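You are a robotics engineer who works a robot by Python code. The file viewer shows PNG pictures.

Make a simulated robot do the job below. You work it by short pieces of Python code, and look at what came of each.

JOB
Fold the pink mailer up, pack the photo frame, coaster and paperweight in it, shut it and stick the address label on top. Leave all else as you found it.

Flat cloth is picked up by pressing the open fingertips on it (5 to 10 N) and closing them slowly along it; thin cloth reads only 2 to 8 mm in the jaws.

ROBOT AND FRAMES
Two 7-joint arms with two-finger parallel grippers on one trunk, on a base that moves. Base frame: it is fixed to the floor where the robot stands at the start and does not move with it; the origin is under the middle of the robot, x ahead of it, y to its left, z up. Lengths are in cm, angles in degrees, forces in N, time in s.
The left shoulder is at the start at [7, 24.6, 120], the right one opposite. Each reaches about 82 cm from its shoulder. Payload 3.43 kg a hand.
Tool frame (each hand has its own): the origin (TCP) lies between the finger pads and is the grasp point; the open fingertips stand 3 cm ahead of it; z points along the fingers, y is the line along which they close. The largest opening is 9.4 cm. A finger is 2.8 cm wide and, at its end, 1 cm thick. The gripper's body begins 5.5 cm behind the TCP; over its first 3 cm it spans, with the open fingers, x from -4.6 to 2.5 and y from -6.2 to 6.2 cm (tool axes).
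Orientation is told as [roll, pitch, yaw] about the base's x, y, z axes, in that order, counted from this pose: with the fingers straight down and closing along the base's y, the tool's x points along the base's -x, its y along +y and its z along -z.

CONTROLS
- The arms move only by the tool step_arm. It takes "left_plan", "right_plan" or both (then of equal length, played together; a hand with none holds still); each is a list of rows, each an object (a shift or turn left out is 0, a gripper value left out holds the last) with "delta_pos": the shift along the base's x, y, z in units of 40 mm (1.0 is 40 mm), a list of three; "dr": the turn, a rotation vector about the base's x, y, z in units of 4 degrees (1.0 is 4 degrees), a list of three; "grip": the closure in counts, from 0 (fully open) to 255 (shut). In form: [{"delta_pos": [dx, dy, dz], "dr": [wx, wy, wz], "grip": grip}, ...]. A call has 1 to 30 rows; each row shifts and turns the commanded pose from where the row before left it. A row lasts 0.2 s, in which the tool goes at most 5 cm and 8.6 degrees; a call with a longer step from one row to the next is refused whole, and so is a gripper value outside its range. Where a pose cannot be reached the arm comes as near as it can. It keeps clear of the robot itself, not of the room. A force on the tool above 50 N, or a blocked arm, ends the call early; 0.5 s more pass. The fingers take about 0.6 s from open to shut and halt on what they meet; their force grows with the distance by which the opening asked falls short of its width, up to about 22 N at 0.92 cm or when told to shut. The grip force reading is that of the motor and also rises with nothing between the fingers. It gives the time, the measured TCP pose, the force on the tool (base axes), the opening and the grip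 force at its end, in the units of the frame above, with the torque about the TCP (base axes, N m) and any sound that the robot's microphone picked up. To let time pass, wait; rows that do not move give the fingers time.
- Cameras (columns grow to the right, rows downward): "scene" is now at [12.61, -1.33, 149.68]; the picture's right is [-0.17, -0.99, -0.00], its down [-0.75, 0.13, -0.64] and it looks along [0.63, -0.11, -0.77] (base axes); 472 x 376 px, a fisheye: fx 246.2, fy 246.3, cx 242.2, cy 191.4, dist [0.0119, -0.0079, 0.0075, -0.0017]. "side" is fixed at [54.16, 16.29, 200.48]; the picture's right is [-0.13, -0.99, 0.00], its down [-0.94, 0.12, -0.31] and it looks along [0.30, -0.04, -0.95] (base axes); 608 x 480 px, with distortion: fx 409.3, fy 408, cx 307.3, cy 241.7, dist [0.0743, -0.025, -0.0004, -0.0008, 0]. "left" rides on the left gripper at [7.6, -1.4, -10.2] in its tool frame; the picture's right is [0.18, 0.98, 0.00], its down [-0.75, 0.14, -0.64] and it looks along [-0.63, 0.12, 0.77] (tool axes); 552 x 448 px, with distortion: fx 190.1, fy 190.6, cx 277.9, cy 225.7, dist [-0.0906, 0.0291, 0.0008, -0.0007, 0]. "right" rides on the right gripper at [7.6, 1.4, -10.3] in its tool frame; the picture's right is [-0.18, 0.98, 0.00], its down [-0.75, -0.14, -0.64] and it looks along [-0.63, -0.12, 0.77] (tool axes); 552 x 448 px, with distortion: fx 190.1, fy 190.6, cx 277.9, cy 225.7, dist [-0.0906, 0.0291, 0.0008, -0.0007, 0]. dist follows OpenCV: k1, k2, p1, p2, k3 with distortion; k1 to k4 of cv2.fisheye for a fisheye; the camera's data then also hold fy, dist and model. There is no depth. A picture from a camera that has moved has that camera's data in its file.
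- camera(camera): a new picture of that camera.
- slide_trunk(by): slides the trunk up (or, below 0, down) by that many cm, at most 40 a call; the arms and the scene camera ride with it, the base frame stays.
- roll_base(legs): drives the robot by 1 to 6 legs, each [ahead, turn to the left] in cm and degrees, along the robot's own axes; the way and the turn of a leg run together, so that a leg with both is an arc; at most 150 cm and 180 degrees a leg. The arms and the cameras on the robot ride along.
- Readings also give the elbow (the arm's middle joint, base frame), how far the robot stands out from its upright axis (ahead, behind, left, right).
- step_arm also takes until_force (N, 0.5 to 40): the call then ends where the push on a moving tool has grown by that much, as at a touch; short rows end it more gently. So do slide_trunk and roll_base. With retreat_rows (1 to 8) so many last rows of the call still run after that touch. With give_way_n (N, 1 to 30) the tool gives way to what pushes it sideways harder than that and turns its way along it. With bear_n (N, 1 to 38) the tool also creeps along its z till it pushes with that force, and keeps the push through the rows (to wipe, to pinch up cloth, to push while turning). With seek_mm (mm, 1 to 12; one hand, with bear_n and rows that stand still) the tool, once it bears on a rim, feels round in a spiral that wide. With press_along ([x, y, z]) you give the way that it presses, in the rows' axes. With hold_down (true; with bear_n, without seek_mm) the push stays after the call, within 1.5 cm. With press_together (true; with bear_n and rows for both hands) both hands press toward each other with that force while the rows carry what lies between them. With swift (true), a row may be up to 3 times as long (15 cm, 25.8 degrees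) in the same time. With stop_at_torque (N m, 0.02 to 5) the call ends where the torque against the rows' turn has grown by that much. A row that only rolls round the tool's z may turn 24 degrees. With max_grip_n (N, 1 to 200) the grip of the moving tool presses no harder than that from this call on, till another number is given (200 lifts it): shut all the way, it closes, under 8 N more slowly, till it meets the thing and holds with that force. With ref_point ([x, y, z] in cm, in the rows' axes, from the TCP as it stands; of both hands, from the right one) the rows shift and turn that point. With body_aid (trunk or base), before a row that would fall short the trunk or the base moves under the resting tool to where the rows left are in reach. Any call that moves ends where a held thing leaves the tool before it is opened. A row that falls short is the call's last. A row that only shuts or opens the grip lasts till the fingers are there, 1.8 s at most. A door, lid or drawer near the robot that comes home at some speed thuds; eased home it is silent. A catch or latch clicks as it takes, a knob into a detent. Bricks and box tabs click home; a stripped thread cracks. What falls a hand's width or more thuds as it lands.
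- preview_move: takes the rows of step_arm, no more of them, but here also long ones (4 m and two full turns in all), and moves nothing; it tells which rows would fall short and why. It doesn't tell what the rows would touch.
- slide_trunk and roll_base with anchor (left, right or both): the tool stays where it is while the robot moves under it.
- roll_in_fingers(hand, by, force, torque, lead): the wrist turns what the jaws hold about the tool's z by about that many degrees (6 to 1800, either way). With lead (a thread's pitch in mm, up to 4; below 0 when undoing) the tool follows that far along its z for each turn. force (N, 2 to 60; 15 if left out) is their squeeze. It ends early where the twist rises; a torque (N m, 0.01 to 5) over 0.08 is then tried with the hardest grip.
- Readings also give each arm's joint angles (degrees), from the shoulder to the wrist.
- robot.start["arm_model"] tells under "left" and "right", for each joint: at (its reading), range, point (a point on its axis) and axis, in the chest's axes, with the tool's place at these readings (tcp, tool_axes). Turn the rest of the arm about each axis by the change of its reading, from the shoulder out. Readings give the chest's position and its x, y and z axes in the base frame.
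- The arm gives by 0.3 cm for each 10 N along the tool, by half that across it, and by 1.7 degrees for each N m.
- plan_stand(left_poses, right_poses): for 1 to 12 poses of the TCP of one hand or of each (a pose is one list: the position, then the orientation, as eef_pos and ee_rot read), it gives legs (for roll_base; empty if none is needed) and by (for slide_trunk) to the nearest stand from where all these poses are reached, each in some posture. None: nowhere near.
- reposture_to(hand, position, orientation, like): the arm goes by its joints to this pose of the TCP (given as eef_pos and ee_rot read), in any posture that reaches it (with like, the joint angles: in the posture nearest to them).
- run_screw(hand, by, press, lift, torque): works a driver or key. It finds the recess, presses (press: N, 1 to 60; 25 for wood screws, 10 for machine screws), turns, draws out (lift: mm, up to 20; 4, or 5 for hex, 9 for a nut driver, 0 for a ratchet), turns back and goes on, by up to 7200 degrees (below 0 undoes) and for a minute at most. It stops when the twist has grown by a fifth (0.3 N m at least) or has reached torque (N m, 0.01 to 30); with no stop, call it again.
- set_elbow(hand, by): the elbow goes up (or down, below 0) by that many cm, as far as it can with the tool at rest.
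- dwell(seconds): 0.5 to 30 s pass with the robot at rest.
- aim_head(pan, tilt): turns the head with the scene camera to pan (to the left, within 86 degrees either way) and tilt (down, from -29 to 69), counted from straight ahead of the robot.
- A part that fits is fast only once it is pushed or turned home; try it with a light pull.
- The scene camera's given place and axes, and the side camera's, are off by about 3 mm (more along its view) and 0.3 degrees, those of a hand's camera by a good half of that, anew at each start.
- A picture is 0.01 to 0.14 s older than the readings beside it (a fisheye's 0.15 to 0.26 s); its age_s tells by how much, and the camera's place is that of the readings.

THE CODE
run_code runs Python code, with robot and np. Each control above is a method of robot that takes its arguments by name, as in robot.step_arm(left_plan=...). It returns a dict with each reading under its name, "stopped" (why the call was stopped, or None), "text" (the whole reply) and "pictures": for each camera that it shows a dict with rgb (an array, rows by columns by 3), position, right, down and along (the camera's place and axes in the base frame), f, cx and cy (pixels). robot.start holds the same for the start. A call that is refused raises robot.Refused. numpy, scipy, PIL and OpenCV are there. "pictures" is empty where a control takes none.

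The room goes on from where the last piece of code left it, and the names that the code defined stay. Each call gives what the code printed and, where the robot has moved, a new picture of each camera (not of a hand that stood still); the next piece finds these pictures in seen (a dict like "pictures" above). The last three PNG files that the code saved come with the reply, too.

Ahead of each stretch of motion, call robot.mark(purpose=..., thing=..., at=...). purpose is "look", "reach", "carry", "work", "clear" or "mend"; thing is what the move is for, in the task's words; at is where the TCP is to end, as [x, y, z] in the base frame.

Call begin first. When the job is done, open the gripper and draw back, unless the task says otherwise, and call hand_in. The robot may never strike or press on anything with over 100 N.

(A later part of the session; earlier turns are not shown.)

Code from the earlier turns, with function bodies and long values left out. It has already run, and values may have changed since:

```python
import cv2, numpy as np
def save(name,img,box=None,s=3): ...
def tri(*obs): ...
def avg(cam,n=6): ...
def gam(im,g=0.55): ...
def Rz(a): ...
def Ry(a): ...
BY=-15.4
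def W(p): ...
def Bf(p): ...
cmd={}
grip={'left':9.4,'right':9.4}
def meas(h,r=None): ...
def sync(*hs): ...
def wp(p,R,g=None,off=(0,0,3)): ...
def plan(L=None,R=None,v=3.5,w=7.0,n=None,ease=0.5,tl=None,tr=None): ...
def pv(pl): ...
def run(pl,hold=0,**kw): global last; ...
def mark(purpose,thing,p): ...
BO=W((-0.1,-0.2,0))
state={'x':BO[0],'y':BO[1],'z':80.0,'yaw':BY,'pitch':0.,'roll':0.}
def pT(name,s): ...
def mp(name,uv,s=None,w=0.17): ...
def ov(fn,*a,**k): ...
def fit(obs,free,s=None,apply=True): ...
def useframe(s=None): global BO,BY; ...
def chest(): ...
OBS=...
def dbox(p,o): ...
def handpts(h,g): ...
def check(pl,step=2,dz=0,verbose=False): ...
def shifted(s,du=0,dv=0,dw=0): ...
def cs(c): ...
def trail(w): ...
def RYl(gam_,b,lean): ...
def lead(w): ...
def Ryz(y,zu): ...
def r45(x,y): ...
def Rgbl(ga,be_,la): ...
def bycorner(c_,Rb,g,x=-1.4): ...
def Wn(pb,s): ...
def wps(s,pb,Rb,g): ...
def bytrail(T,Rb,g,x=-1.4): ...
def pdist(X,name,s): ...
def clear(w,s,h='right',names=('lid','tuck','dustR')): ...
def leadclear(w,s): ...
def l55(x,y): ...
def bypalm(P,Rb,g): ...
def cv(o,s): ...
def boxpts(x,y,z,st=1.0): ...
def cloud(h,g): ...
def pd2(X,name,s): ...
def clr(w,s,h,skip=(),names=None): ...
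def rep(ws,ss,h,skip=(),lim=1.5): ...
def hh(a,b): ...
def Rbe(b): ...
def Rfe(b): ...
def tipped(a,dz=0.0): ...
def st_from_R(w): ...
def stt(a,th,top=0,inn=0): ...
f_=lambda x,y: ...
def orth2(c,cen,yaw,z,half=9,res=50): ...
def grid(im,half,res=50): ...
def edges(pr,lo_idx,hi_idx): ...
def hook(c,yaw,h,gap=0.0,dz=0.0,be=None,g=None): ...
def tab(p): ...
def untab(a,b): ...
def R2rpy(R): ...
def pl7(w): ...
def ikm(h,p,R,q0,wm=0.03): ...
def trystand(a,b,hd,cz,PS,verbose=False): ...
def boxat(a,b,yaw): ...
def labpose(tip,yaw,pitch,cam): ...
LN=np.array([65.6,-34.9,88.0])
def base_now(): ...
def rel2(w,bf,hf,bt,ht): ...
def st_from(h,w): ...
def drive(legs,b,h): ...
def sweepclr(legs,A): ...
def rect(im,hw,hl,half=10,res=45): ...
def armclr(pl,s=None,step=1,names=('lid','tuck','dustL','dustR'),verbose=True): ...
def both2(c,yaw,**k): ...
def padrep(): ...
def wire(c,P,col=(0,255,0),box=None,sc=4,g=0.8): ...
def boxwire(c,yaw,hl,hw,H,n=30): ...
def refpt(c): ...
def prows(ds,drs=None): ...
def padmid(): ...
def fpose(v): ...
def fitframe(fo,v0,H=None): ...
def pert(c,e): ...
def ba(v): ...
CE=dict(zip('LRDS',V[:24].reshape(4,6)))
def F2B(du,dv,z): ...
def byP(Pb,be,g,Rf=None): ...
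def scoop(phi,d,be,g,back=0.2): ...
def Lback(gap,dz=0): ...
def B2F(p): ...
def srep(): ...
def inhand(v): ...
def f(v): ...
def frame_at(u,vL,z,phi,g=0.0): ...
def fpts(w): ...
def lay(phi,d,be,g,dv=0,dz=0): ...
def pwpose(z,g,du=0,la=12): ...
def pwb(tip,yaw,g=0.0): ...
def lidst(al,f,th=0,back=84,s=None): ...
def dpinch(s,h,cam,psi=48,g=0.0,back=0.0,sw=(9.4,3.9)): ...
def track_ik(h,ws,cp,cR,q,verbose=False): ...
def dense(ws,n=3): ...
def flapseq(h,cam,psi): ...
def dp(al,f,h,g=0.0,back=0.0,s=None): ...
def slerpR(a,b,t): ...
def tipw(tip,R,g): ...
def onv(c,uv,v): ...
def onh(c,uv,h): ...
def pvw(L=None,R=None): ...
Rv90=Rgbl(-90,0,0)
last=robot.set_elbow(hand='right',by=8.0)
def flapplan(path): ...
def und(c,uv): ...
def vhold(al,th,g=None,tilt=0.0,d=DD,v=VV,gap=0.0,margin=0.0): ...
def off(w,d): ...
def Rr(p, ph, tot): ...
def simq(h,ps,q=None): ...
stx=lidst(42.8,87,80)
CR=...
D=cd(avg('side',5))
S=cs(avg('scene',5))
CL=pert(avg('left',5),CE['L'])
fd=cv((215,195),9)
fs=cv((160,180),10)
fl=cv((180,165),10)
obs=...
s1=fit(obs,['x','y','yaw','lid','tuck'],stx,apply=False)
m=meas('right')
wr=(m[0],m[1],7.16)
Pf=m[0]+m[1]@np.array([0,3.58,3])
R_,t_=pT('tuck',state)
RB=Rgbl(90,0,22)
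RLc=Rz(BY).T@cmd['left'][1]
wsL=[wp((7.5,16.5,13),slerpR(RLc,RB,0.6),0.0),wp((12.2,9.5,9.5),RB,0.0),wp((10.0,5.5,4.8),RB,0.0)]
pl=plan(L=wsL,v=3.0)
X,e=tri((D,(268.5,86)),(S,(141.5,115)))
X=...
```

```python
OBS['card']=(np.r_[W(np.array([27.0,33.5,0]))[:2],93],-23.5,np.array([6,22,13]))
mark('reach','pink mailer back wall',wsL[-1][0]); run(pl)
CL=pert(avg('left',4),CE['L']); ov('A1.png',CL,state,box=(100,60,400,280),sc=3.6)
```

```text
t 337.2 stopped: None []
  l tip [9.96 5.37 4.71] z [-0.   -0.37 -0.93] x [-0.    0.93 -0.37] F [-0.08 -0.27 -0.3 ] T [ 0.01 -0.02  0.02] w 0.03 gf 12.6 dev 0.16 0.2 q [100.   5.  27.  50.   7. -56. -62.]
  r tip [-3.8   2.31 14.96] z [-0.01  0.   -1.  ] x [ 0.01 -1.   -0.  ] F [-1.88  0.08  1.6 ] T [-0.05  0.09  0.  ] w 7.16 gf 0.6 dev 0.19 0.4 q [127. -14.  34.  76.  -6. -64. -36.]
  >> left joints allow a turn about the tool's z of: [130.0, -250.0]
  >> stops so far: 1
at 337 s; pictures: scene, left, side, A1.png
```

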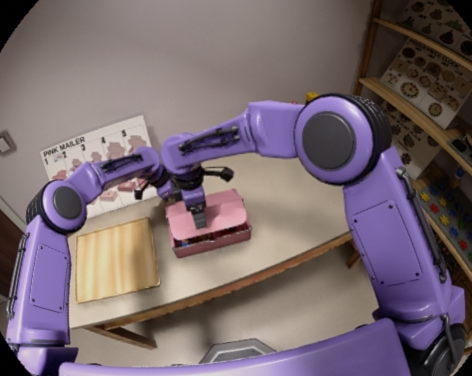

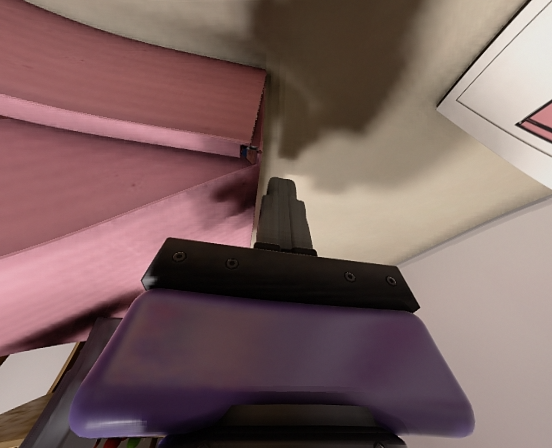

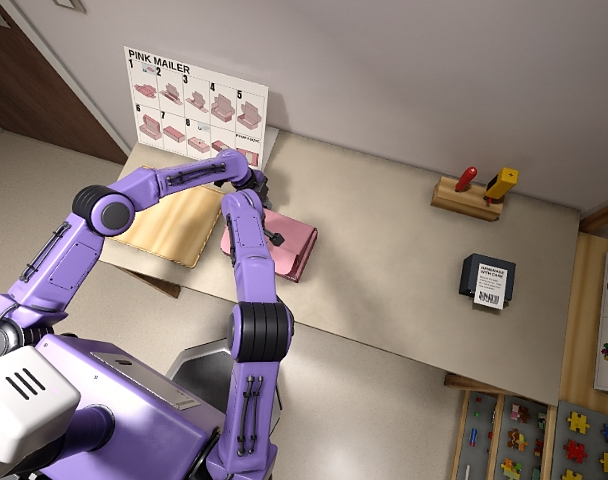

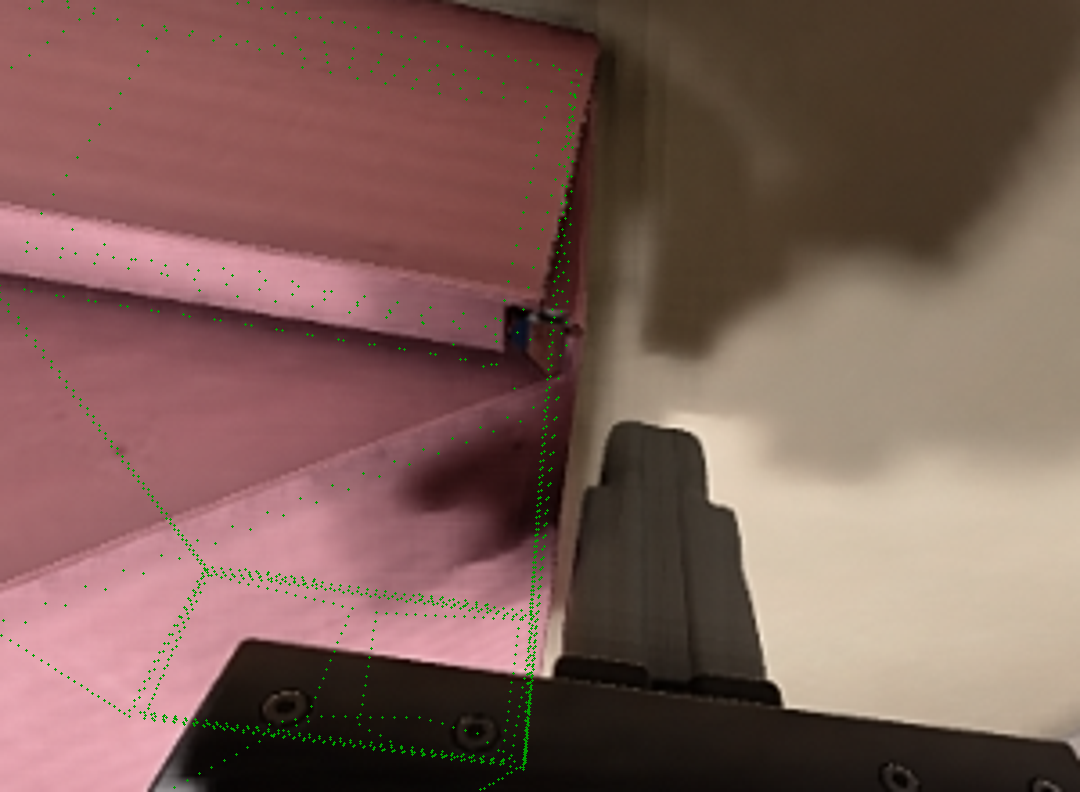

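```python
state0=dict(state); state.update(shifted(state,0.35,0,0)); useframe()
DD=4.45; VV=2.3
def vh(al,th,g,tilt,margin=0.0): return vhold(al,th,g,tilt,d=DD,v=VV,margin=margin)
path=[(38.8-2.3*t,66+38*t,7*t) for t in np.linspace(0,1,8)[1:]]+[(34.3,104,9.2),(32.2,104,11.3),(30,104,13.5)]
ws=[]
for a,th,tl in path:
    g=vh(a,th,None,tl,0.15)[2]; g=max(g,7.2) if th<100 else g
    ws.append(vh(a,th,g,tl)); print(round(a,1),round(th),round(g,2),Bf(ws[-1][0]+3*ws[-1][1][:,2]).round(2))
pl={'right':[(cmd['right'][0],cmd['right'][1],7.2)]+ws}
print(Bf(cmd['right'][0]+3*cmd['right'][1][:,2]))
ml=meas('left'); print([round(float(hh((ml[0],ml[1],0),w)),1) for w in ws])
if pv(pl):
    mark('work','pink mailer front flap',ws[-1][0]); ok=run(pl,until_force=12)
    state.update(lidst(30,87,104))
    CR=pert(avg('right',4),CE['R']); CL=pert(avg('left',3),CE['L']); S=cs(avg('scene',4))
    ov('A1.png',S,state,box=(160,180,265,270),sc=10)
    ov('A2.png',CL,state,box=(0,0,400,380),sc=2.6)
    ov('A3.png',CR,state,box=(100,0,450,320),sc=3)
```

```text
38.5 71 7.2 [-3.57  2.3  14.4 ]
38.1 77 7.2 [-3.38  2.3  14.02]
37.8 82 7.2 [-3.15  2.3  13.67]
37.5 88 7.2 [-2.89  2.3  13.35]
37.2 93 7.2 [-2.6   2.3  13.06]
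36.8 99 7.2 [-2.28  2.3  12.81]
36.5 104 6.71 [-2.18  2.3  12.57]
34.3 104 6.71 [-2.38  2.3  12.16]
32.2 104 6.71 [-2.55  2.3  11.77]
30 104 6.71 [-2.71  2.3  11.35]
[-4.3   2.25 14.87]
[5.5, 5.4, 5.2, 5.0, 4.7, 4.5, 4.6, 4.8, 5.0, 5.2]
preview(10 rows): every row is in reach
t 339.9 stopped: None []
  l tip [9.83 5.37 4.77] z [ 0.   -0.37 -0.93] x [-0.    0.93 -0.37] F [ 3.42 -0.36  0.6 ] T [0.01 0.02 0.01] w 0.03 gf 12.3 dev 0.22 0.2 q [100.   5.  27.  50.   7. -56. -62.]
  r tip [-2.91  2.31 11.34] z [ 0.22  0.   -0.97] x [ 0. -1. -0.] F [-2.43 -0.57  2.2 ] T [0.02 0.17 0.  ] w 6.75 gf 1.5 dev 0.18 0.5 q [128. -15.  32.  86. -28. -42. -27.]
  >> right joints allow a turn about the tool's z of: [20.0, -170.0]
  >> stops so far: 1
at 340 s; pictures: scene, right, side, A1.png, A2.png, A3.png
```

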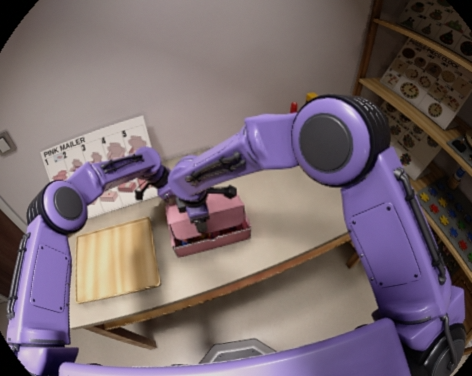

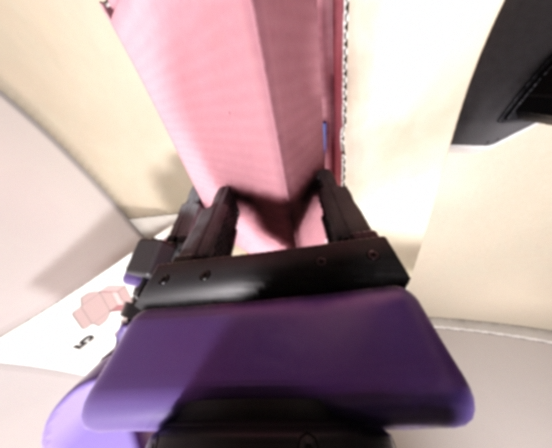

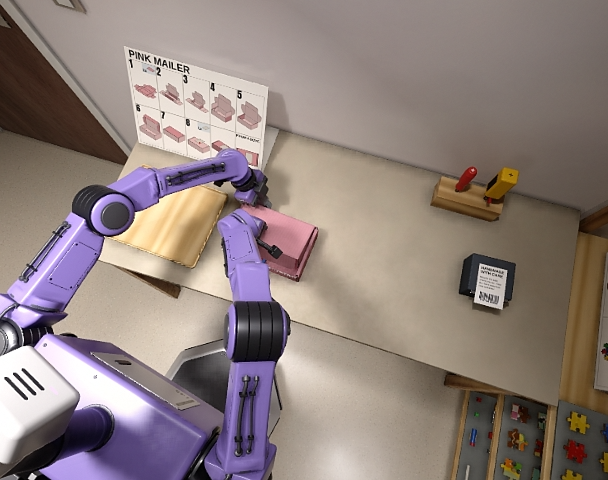

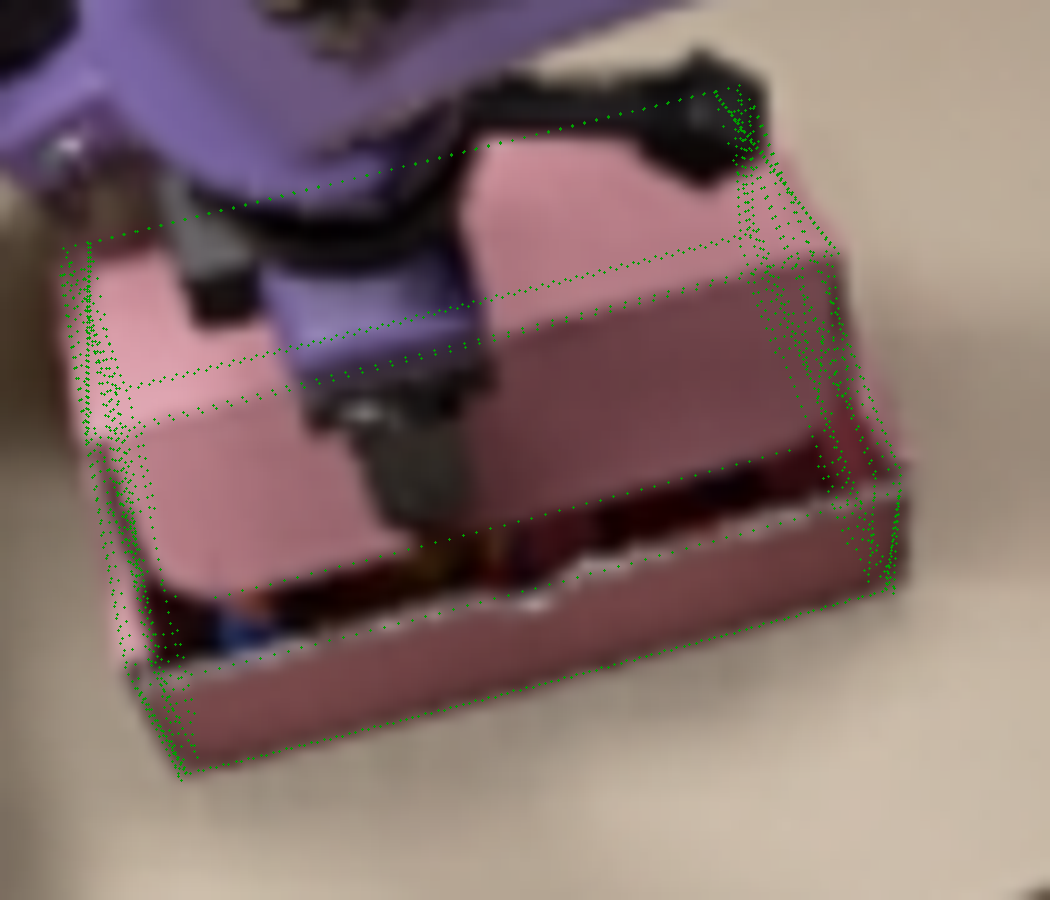

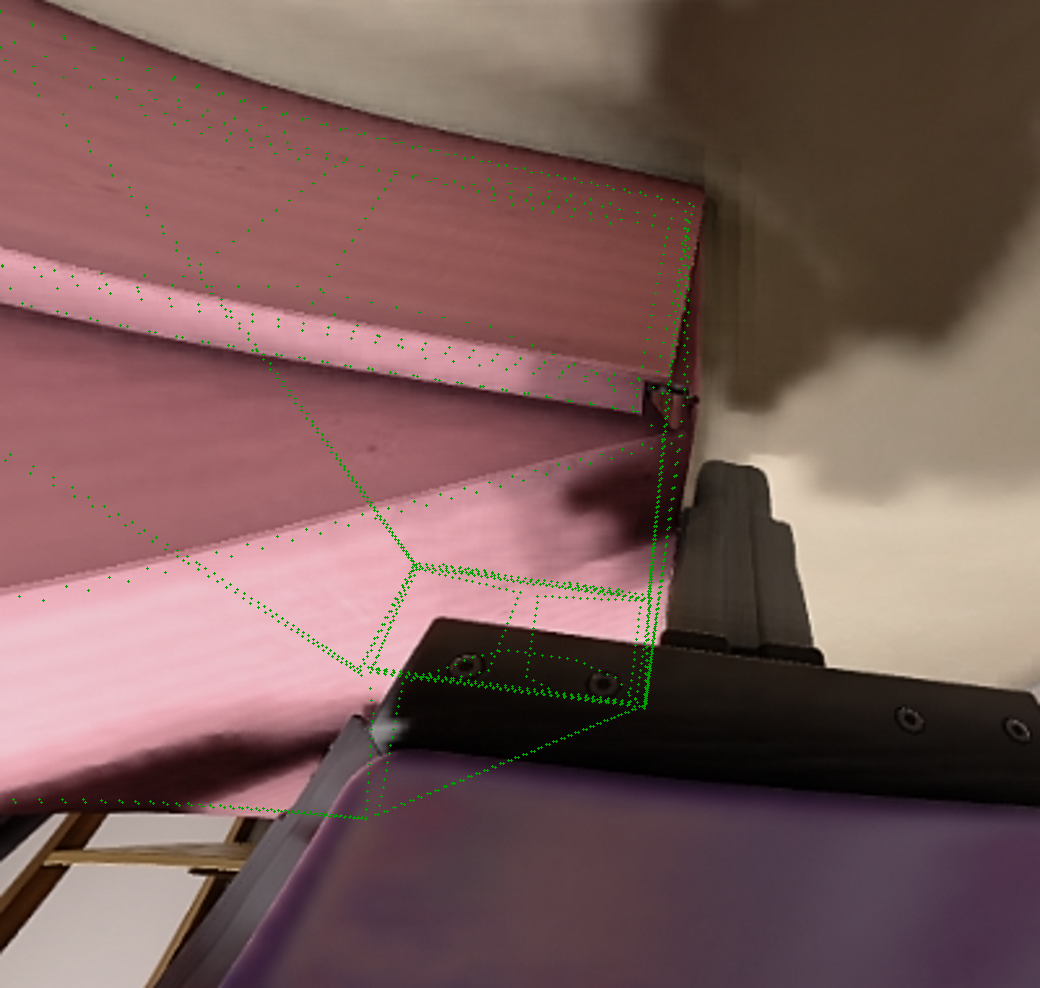

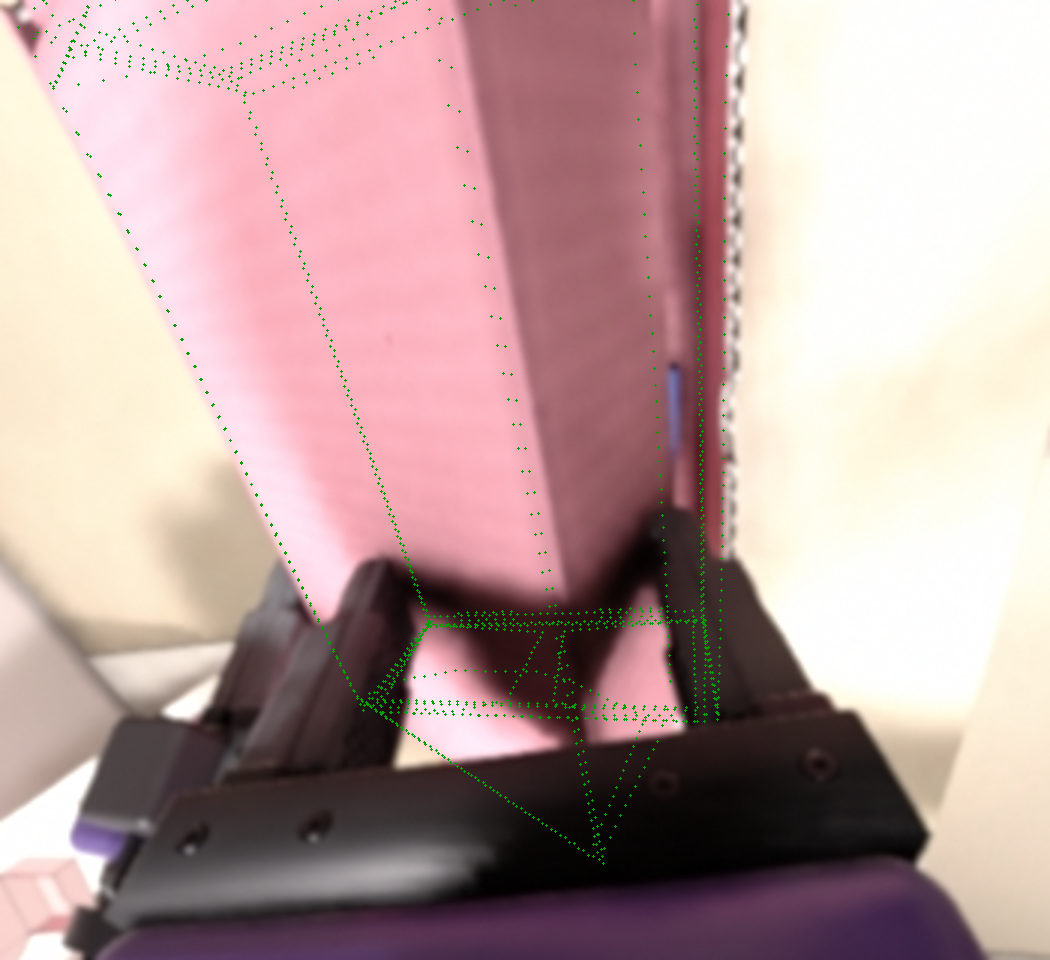

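```python
ws=[vh(a,104,6.71,43.5-a) for a in (27.5,25,22.5,20)]
Pr=Bf(ws[-1][0]+ws[-1][1]@np.array([0,-6.71/2,3])); R_,t_=pT('lid',lidst(20,87,104)); sl=(R_.T@(W(Pr)-t_)); print('rear contact',Pr,sl)
SR=sl[0]
def rear(al,g,tilt,dz=0.0):
    Rb=Ry(-tilt)@Rv90; P=Bf(mp('lid',[(SR,VV)],lidst(al,87,90),w=-0.07))[0]+np.array([0,0,dz]); return wp(P+Rb[:,1]*g/2,Rb,g)
ws+=[rear(19.5,7.3,18),rear(18.5,8.1,12),rear(17,8.9,6),rear(15,9.4,1),rear(12,9.4,0),rear(9,9.4,0),rear(6,9.4,0),rear(3.5,9.4,0)]
als=[27.5,25,22.5,20,19.5,18.5,17,15,12,9,6,3.5]
for w,a in zip(ws,als):
    c=clr(w,lidst(a,87,104 if a>=20 else 92),'right'); print(a,Bf(w[0]+3*w[1][:,2]).round(1),'front %.1f tuck %.1f lid %.1f'%(c['F:front'],c['F:tuck'],c['F:lid']),'hh %.1f'%hh((ml[0],ml[1],0),w))
pl={'right':[(cmd['right'][0],cmd['right'][1],6.71)]+ws}
if pv(pl):
    mark('work','pink mailer lid',rear(0,9.4,0)[0]); ok=run(pl,until_force=12)
    state.update(lidst(3.5,87,88))
    CR=pert(avg('right',4),CE['R']); CL=pert(avg('left',3),CE['L']); S=cs(avg('scene',4))
    ov('A1.png',S,state,box=(160,180,265,270),sc=10)
    ov('A2.png',CL,state,box=(0,0,400,380),sc=2.6)
    ov('A3.png',CR,state,box=(100,0,450,320),sc=3)
```

```text
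rear contact [-0.16  2.3  10.71] [23.96  2.3  -0.17]
27.5 [-2.9  2.3 10.9] front 2.6 tuck -0.1 lid 0.0 hh 5.4
25 [-3.   2.3 10.4] front 1.9 tuck -0.1 lid 0.0 hh 5.7
22.5 [-3.1  2.3  9.9] front 1.4 tuck -0.1 lid 0.0 hh 5.9
20 [-3.2  2.3  9.4] front 1.0 tuck -0.1 lid 0.0 hh 6.1
19.5 [-3.7  2.3  9.4] front 0.6 tuck -0.1 lid -0.1 hh 6.1
18.5 [-4.2  2.3  9.6] front 1.4 tuck 1.1 lid -0.0 hh 5.9
17 [-4.8  2.3  9.7] front 2.0 tuck 2.3 lid -0.0 hh 5.6
15 [-5.1  2.3  9.8] front 2.7 tuck 3.1 lid -0.0 hh 5.0
12 [-5.3  2.3  9.4] front 2.5 tuck 3.2 lid 0.0 hh 4.8
9 [-5.4  2.3  8.9] front 2.2 tuck 3.3 lid 0.0 hh 4.8
6 [-5.4  2.3  8.5] front 2.0 tuck 3.3 lid 0.0 hh 4.8
3.5 [-5.5  2.3  8.1] front 1.8 tuck 3.3 lid 0.0 hh 4.7
preview(12 rows): every row is in reach
t 343.4 stopped: None []
  l tip [9.78 5.36 4.72] z [-0.   -0.37 -0.93] x [-0.    0.93 -0.37] F [-0.03  0.67 -0.6 ] T [0.02 0.01 0.04] w 0.03 gf 12.4 dev 0.21 0.2 q [100.   5.  27.  50.   7. -56. -62.]
  r tip [-5.21  2.29  8.3 ] z [ 0.01  0.   -1.  ] x [ 0. -1. -0.] F [ 1.37 -0.6   4.8 ] T [ 0.03 -0.19  0.05] w 9.39 gf 0.1 dev 0.33 0.7 q [108.  -2.  50.  78. -42. -67. -15.]
  >> right joints allow a turn about the tool's z of: [140.0, -170.0]
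  >> stops so far: 1
at 343 s; pictures: scene, right, side, A1.png, A2.png, A3.png
```

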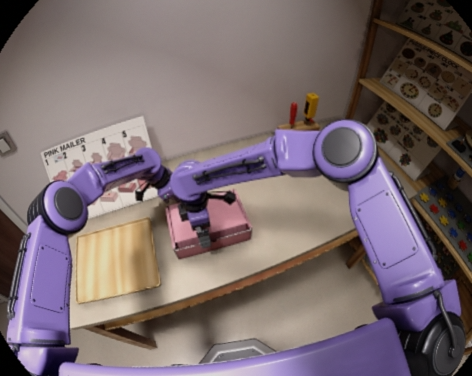

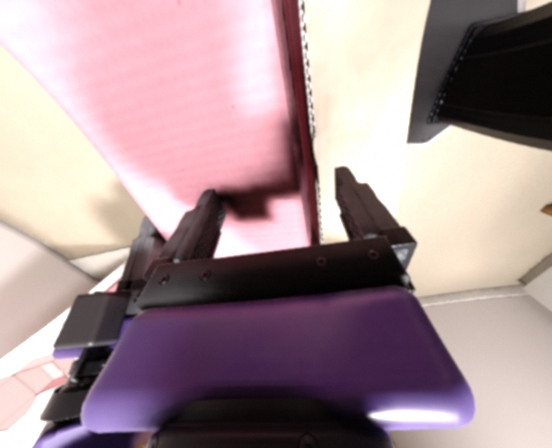

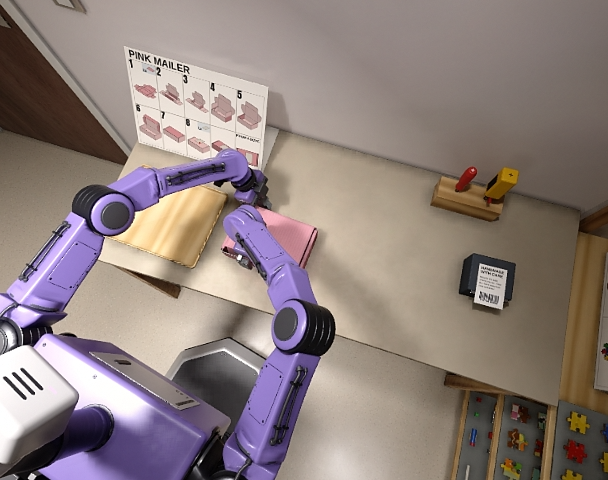

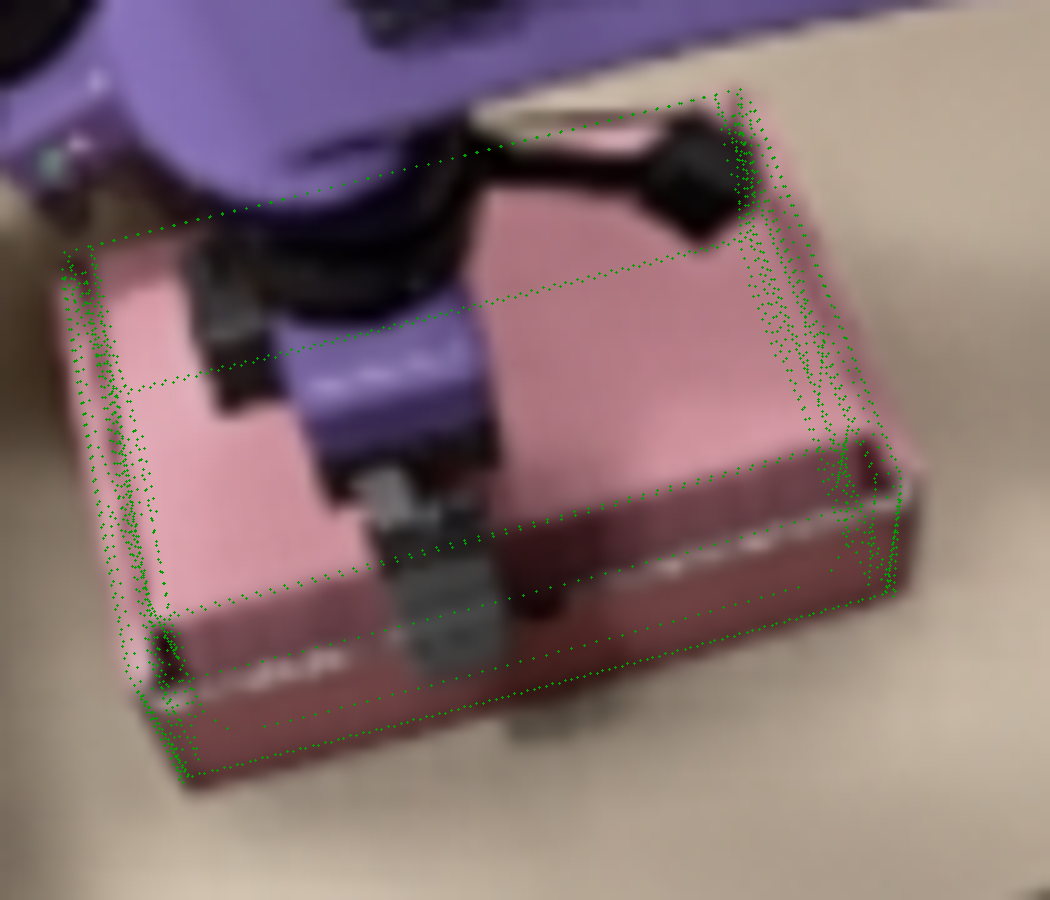

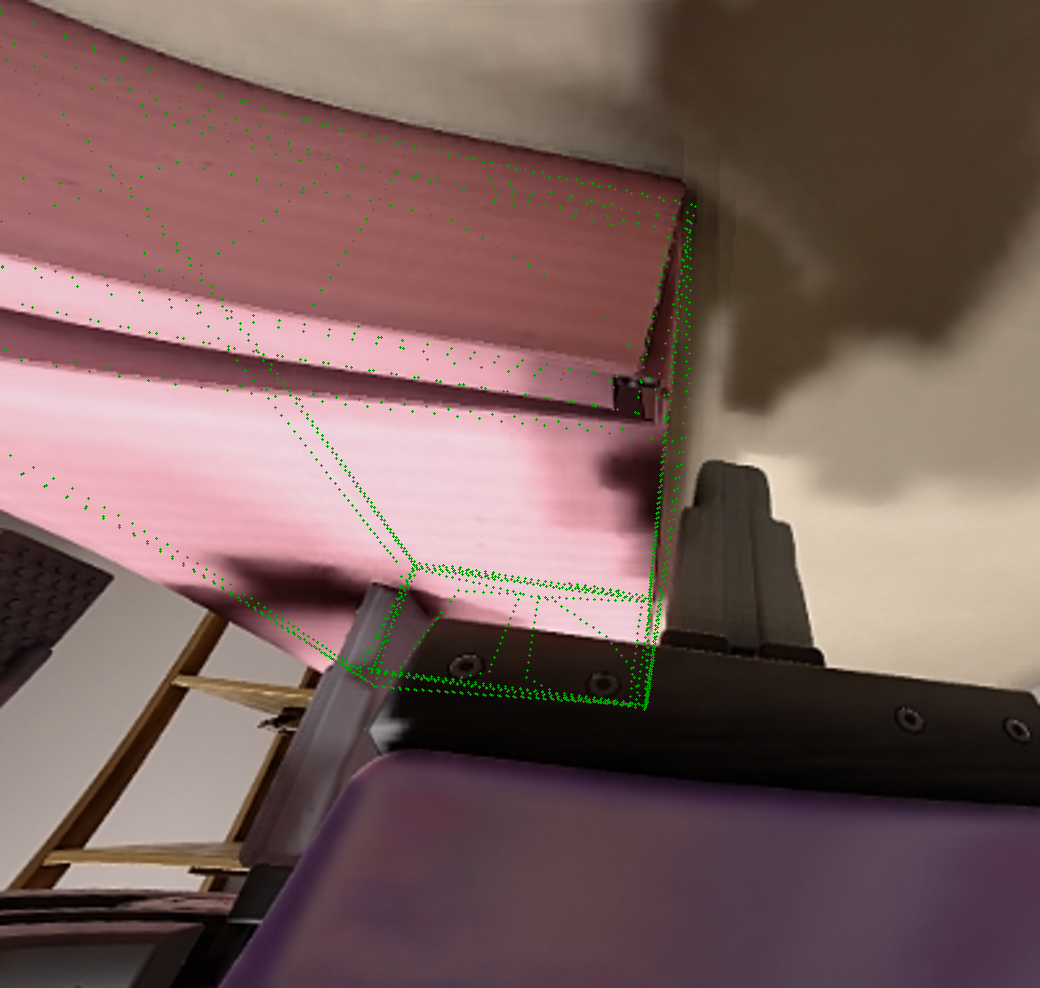

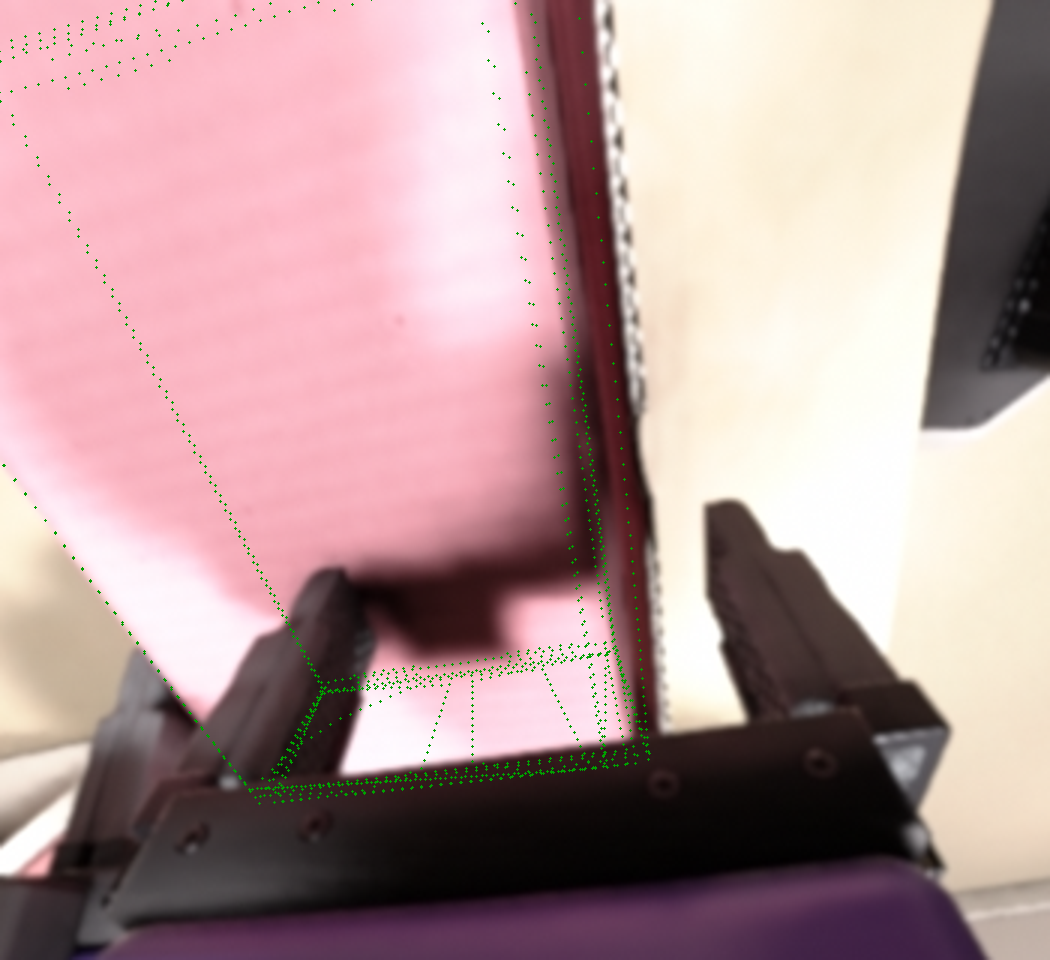

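```python
w0=(cmd['right'][0],cmd['right'][1],9.4)
pl={'right':[off(w0,(0,0,-0.16*i)) for i in range(10)]}
ok=run(pl,hold=0,until_force=9)
state.update(shifted(state,-0.4,0,0)); state.update(lidst(0,87,84)); useframe()
CR=pert(avg('right',4),CE['R']); CL=pert(avg('left',3),CE['L']); S=cs(avg('scene',4))
save('A1.png',gam(S['rgb'],0.7),(160,180,265,270),10)
ov('A2.png',CL,state,box=(0,0,400,380),sc=2.6)
save('A3.png',CR['rgb'],(100,0,450,320),3)
```

```text
t 345.9 stopped: stopped in row 9 (right hand): the force on the tool changed by as much as was asked; the commanded pose now lies on the row's line, as far along as the tool got []
  l tip [9.64 5.42 4.75] z [-0.   -0.38 -0.93] x [-0.    0.93 -0.38] F [ 0.7  -0.64  0.2 ] T [0.02 0.01 0.03] w 0.03 gf 12.5 dev 0.09 0.2 q [100.   5.  27.  50.   7. -56. -62.]
  r tip [-5.11  2.32  7.31] z [ 0.01 -0.   -1.  ] x [-0. -1.  0.] F [0.51 0.52 1.6 ] T [ 0.02 -0.09 -0.01] w 9.39 gf 0.1 dev 0.76 0.7 q [107.  -2.  50.  77. -43. -67. -15.]
  >> right joints allow a turn about the tool's z of: [140.0, -170.0]
  >> stops so far: 1
  >> stopped in row 9 (right hand): the force on the tool changed by as much as was asked; the commanded pose now lies on the row's line, as far along as the tool got
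at 346 s; pictures: scene, right, side, A1.png, A2.png, A3.png
```

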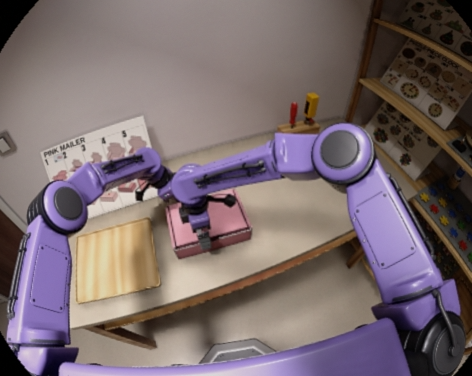

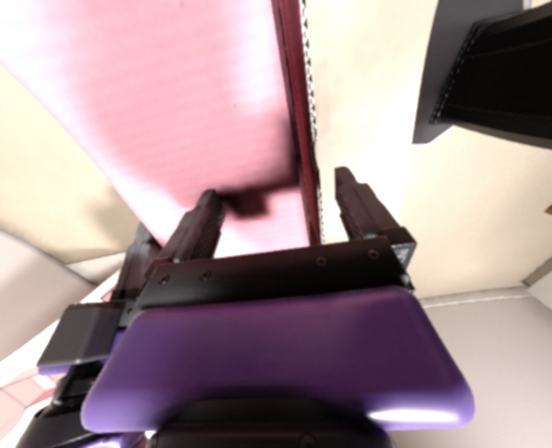

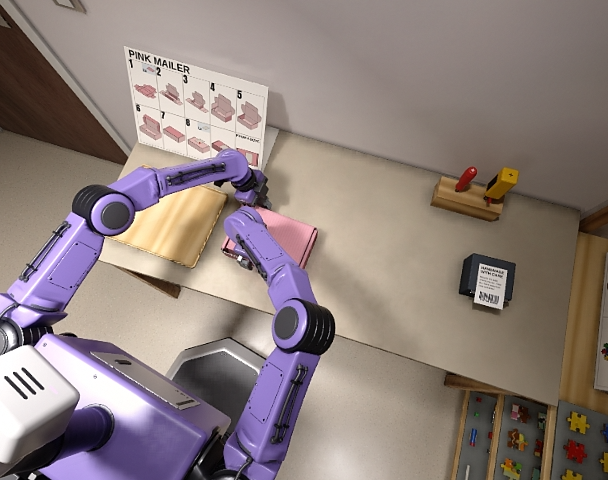

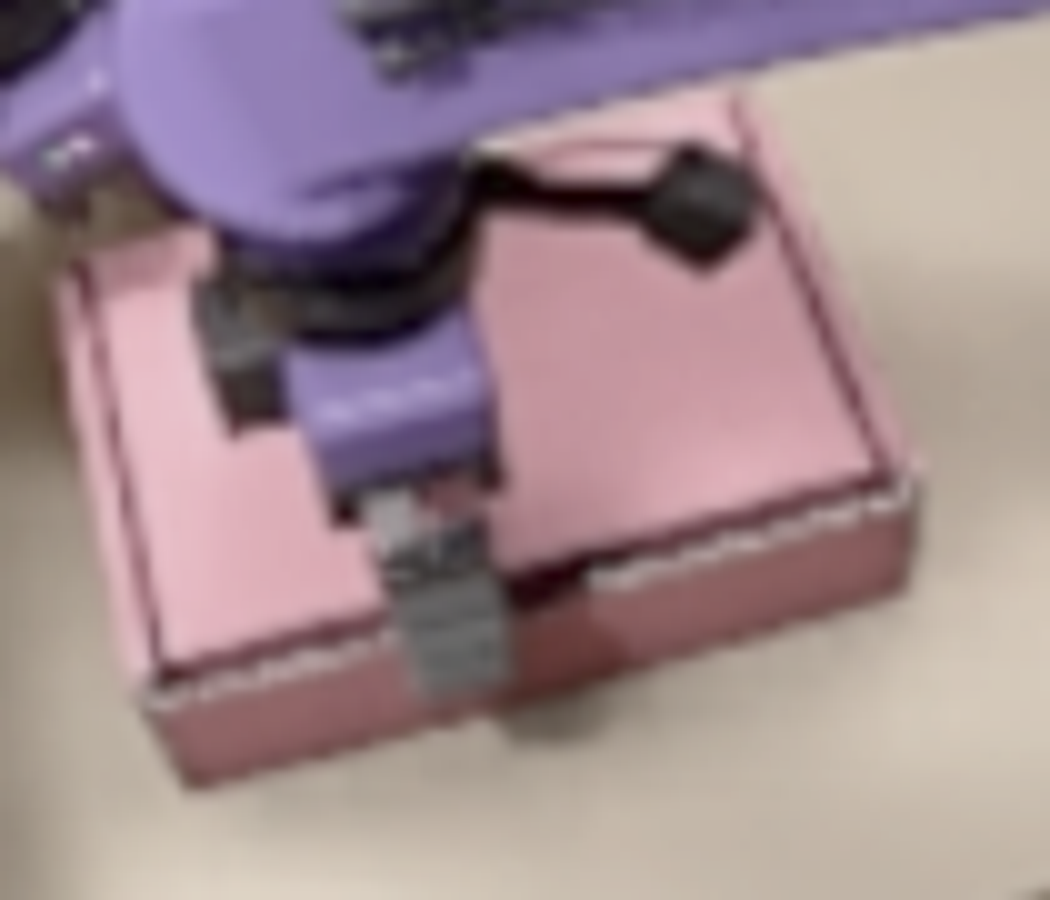

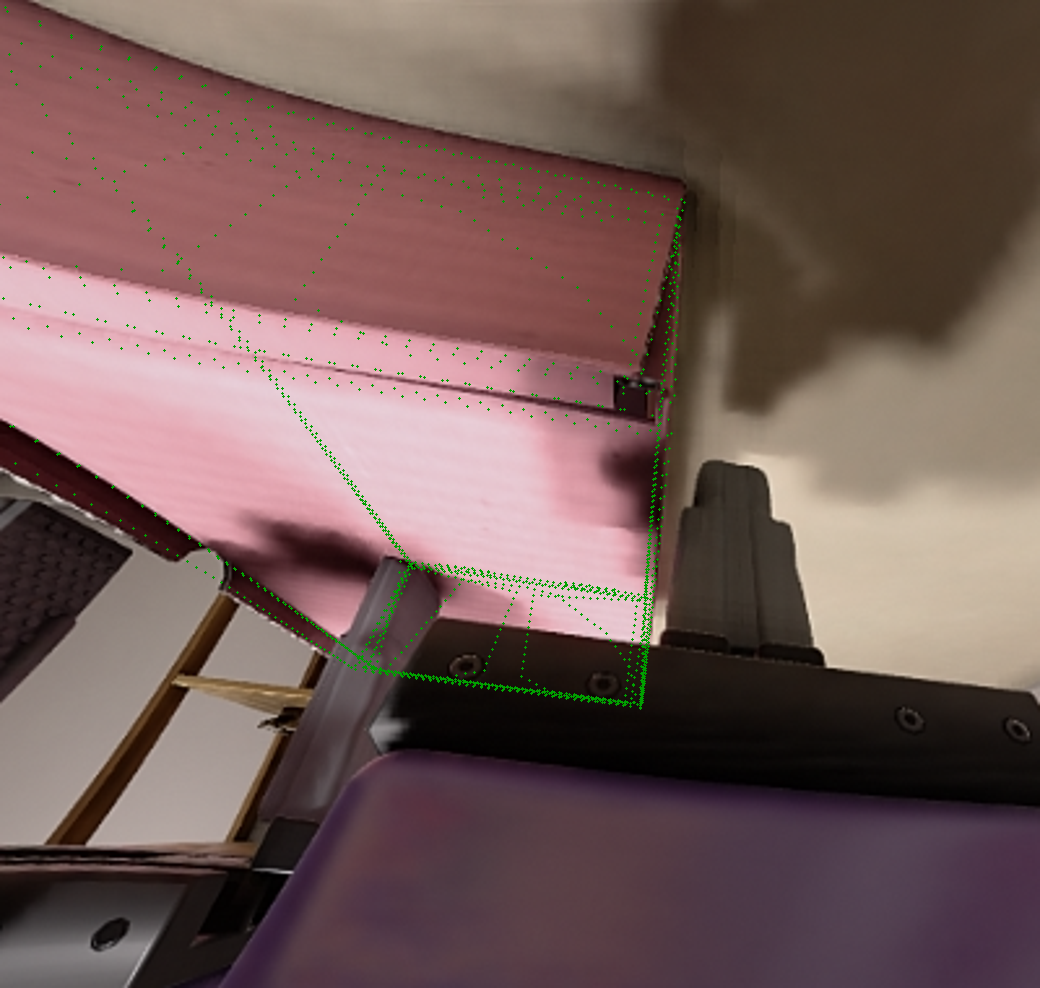

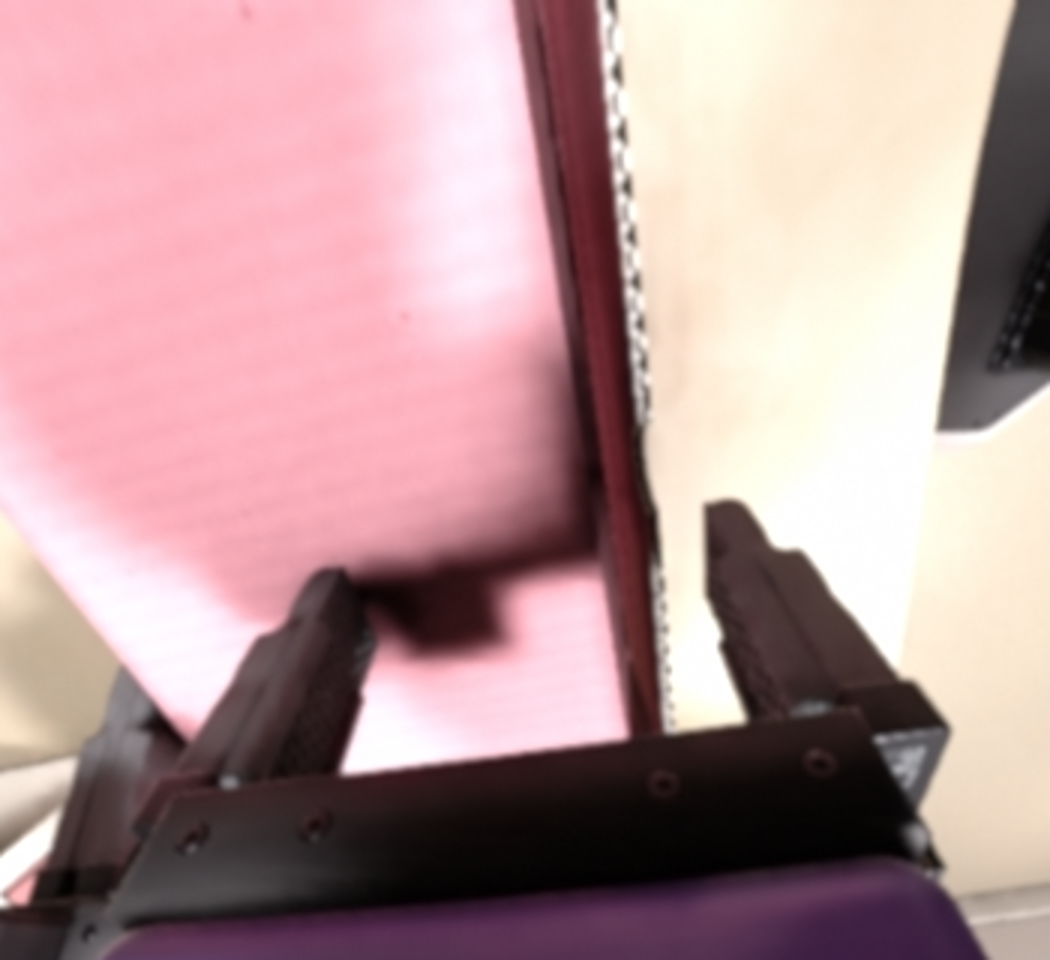

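```python
sync('right')
b0,h0=base_now(); cp,cR=chest(); print(b0,h0,cp,BO,BY,LN)
print(labpose((0,0,0),0,0,1)[1], labpose((0,0,0),0,0,-1)[1])
LY=-21.0
def takepose(dl,cam,depth=2.0,back=0.0):
    tip=np.array(LN)+Rz(LY)@np.array([depth,0,0]); R=labpose(tip,LY+dl,0,cam)[1]; return (tip-(3+back)*R[:,2],R,0.5)
def placepose(dl,cam,depth=2.0):
    tip=W(np.array([0.7-5.8+depth,-2.2,8.6])); return labpose(tip,BY+dl,5,cam)
qn=np.array(last['right_joint angles'])
sd=[qn,np.array([70,70,60,50,-100,-60,0.]),np.array([70,70,60,50,60,60,-90.]),np.array([100,0,30,100,-30,110,-120.]),np.array([100,20,50,100,-140,-110,50.]),np.array([100,0,30,100,-30,110,50.])]
def best(w,cz,b=b0,h=h0):
    c=np.r_[b,cz]; R=Rz(h); res=[ikm('right',(w[0]-c)@R,R.T@w[1],s) for s in sd]
    return sorted({(round(e,1),-round(m),tuple(q.round(-1).astype(int).tolist())) for q,e,m in res})[:2]
for cam in (-1,1):
  for dl in (0,-15,-30):
    for cz in (101,110,119.5):
        print(cam,dl,cz,'take',best(takepose(dl,cam),cz),'\n        place',best(placepose(dl,cam),cz))
```

```text
[47.18 53.75] -37.3 [ 47.13  53.93 119.53] [92.36 21.71 80.  ] -29.459219640677695 [ 65.6 -34.9  88. ]
[[0. 0. 1.]
 [1. 0. 0.]
 [0. 1. 0.]] [[ 0.  0.  1.]
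 [-1.  0.  0.]
 [ 0. -1.  0.]]
-1 0 101 take [(np.float64(0.0), -44, (100, 30, -30, 50, -80, 90, -60)), (np.float64(0.0), -44, (110, 40, -10, 50, -100, 80, -60))] 
        place [(np.float64(0.0), -17, (80, 30, 80, 130, -50, 110, 150)), (np.float64(0.0), -17, (100, 20, 60, 130, -150, -110, 60))]
-1 0 110 take [(np.float64(0.0), -20, (70, 50, 60, 20, -140, 70, -50)), (np.float64(0.0), -20, (80, 40, -20, 20, -70, 80, -60))] 
        place [(np.float64(0.0), -25, (100, 10, 40, 120, -140, -120, 90)), (np.float64(0.0), -20, (100, 10, 50, 120, -140, -120, 80))]
-1 0 119.5 take [(np.float64(4.0), -9, (60, 40, 10, 10, -80, 70, -60)), (np.float64(4.0), -9, (60, 40, 20, 10, -90, 70, -60))] 
        place [(np.float64(0.0), -20, (90, 0, 40, 100, -140, -120, 90)), (np.float64(0.0), -19, (90, 0, 40, 100, -150, -120, 90))]
-1 -15 101 take [(np.float64(0.0), -60, (110, 70, 40, 70, -100, 30, -80)), (np.float64(0.0), -54, (120, 30, -20, 70, -70, 70, -70))] 
        place [(np.float64(0.0), -26, (80, 20, 80, 120, -140, -140, 60)), (np.float64(0.0), -25, (80, 20, 80, 120, -60, 140, 140))]
-1 -15 110 take [(np.float64(0.0), -52, (90, 60, 40, 50, -100, 50, -80)), (np.float64(0.0), -52, (100, 30, -20, 50, -60, 70, -80))] 
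        place [(np.float64(0.0), -25, (80, 10, 70, 110, -140, -140, 70)), (np.float64(0.0), -22, (80, 10, 70, 110, -60, 130, 150))]
-1 -15 119.5 take [(np.float64(0.0), -19, (50, 40, 110, 20, 50, -50, 140)), (np.float64(0.0), -19, (70, 30, 0, 20, -60, 70, -70))] 
        place [(np.float64(0.0), -20, (70, 10, 60, 100, -140, -130, 80)), (np.float64(0.0), -20, (80, 0, 40, 100, -120, -130, 100))]
-1 -30 101 take [(np.float64(0.0), -48, (120, 30, -20, 80, -40, 60, -90)), (np.float64(0.0), -43, (100, 70, 60, 80, -60, 30, -130))] 
        place [(np.float64(0.0), -19, (50, 10, 100, 110, -100, 140, 110)), (np.float64(0.0), -18, (110, -10, 60, 110, -80, -140, 100))]
-1 -30 110 take [(np.float64(0.0), -60, (100, 60, 30, 70, -60, 50, -110)), (np.float64(0.0), -58, (110, 40, -10, 70, -40, 70, -90))] 
        place [(np.float64(0.0), -19, (50, 10, 90, 100, -90, 140, 120)), (np.float64(0.0), -14, (60, 10, 90, 100, -150, -150, 70))]
-1 -30 119.5 take [(np.float64(0.0), -43, (50, 50, 100, 50, -90, 40, -110)), (np.float64(0.0), -43, (60, 50, 80, 50, -80, 50, -110))] 
        place [(np.float64(0.0), -20, (60, 0, 70, 80, -140, -140, 80)), (np.float64(0.0), -19, (60, 0, 70, 80, -80, 150, 150))]
1 0 101 take [(np.float64(0.0), -44, (80, 70, 70, 50, 50, -50, -20)), (np.float64(0.0), -44, (90, 70, 70, 50, 50, -50, -20))] 
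        place [(np.float64(0.0), -17, (50, 30, 100, 130, -60, 100, -40)), (np.float64(0.0), -17, (80, 30, 80, 130, -50, 110, -30))]
1 0 110 take [(np.float64(0.0), -20, (50, 50, 130, 20, 20, -60, -10)), (np.float64(0.0), -20, (60, 50, 110, 20, 30, -60, -10))] 
        place [(np.float64(0.0), -26, (30, 30, 110, 120, -70, 90, -30)), (np.float64(0.0), -26, (60, 30, 80, 120, -60, 100, -20))]
1 0 119.5 take [(np.float64(3.9), -9, (60, 30, -70, 10, -150, -70, -10)), (np.float64(3.9), -9, (60, 40, 0, 10, -80, 70, 120))] 
        place [(np.float64(0.0), -39, (40, 30, 90, 100, -70, 90, -20)), (np.float64(0.0), -39, (50, 30, 80, 100, -70, 90, -10))]
1 -15 101 take [(np.float64(0.0), -64, (80, 70, 80, 70, 70, -20, -60)), (np.float64(0.0), -54, (120, 30, -20, 70, -70, 70, 110))] 
        place [(np.float64(0.0), -26, (110, 10, 60, 120, -30, 130, -20)), (np.float64(0.0), -25, (80, 20, 80, 120, -60, 140, -40))]
1 -15 110 take [(np.float64(0.0), -52, (60, 70, 90, 50, 80, -40, -60)), (np.float64(0.0), -52, (100, 30, -20, 50, -60, 70, 100))] 
        place [(np.float64(0.0), -34, (30, 20, 110, 110, -80, 100, -50)), (np.float64(0.0), -28, (80, 10, 70, 110, -60, 140, -30))]
1 -15 119.5 take [(np.float64(0.0), -19, (40, 40, 130, 20, 40, -50, -30)), (np.float64(0.0), -19, (50, 40, 90, 20, 80, -50, -40))] 
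        place [(np.float64(0.0), -39, (30, 20, 100, 100, -80, 100, -30)), (np.float64(0.0), -32, (70, 10, 60, 100, -60, 130, -20))]
1 -30 101 take [(np.float64(0.0), -61, (80, 70, 90, 80, -50, 30, 40)), (np.float64(0.0), -59, (110, 70, 40, 80, -60, 40, 60))] 
        place [(np.float64(0.0), -18, (110, -10, 60, 110, -80, -150, -80)), (np.float64(0.0), -18, (110, -10, 60, 110, -80, -140, -80))]
1 -30 110 take [(np.float64(0.0), -64, (70, 70, 80, 70, -70, 40, 60)), (np.float64(0.0), -64, (100, 60, 30, 70, -60, 50, 70))] 
        place [(np.float64(0.0), -15, (100, -10, 50, 100, -30, 150, -10)), (np.float64(0.0), -14, (100, -10, 50, 100, -90, -150, -70))]
1 -30 119.5 take [(np.float64(0.0), -43, (50, 50, 90, 50, -90, 40, 70)), (np.float64(0.0), -43, (80, 40, 10, 50, -40, 60, 90))] 
        place [(np.float64(0.0), -28, (30, 10, 100, 80, -90, 120, -40)), (np.float64(0.0), -19, (60, 0, 70, 80, -80, 150, -30))]
at 346 s; pictures: none, as the robot has not moved
```

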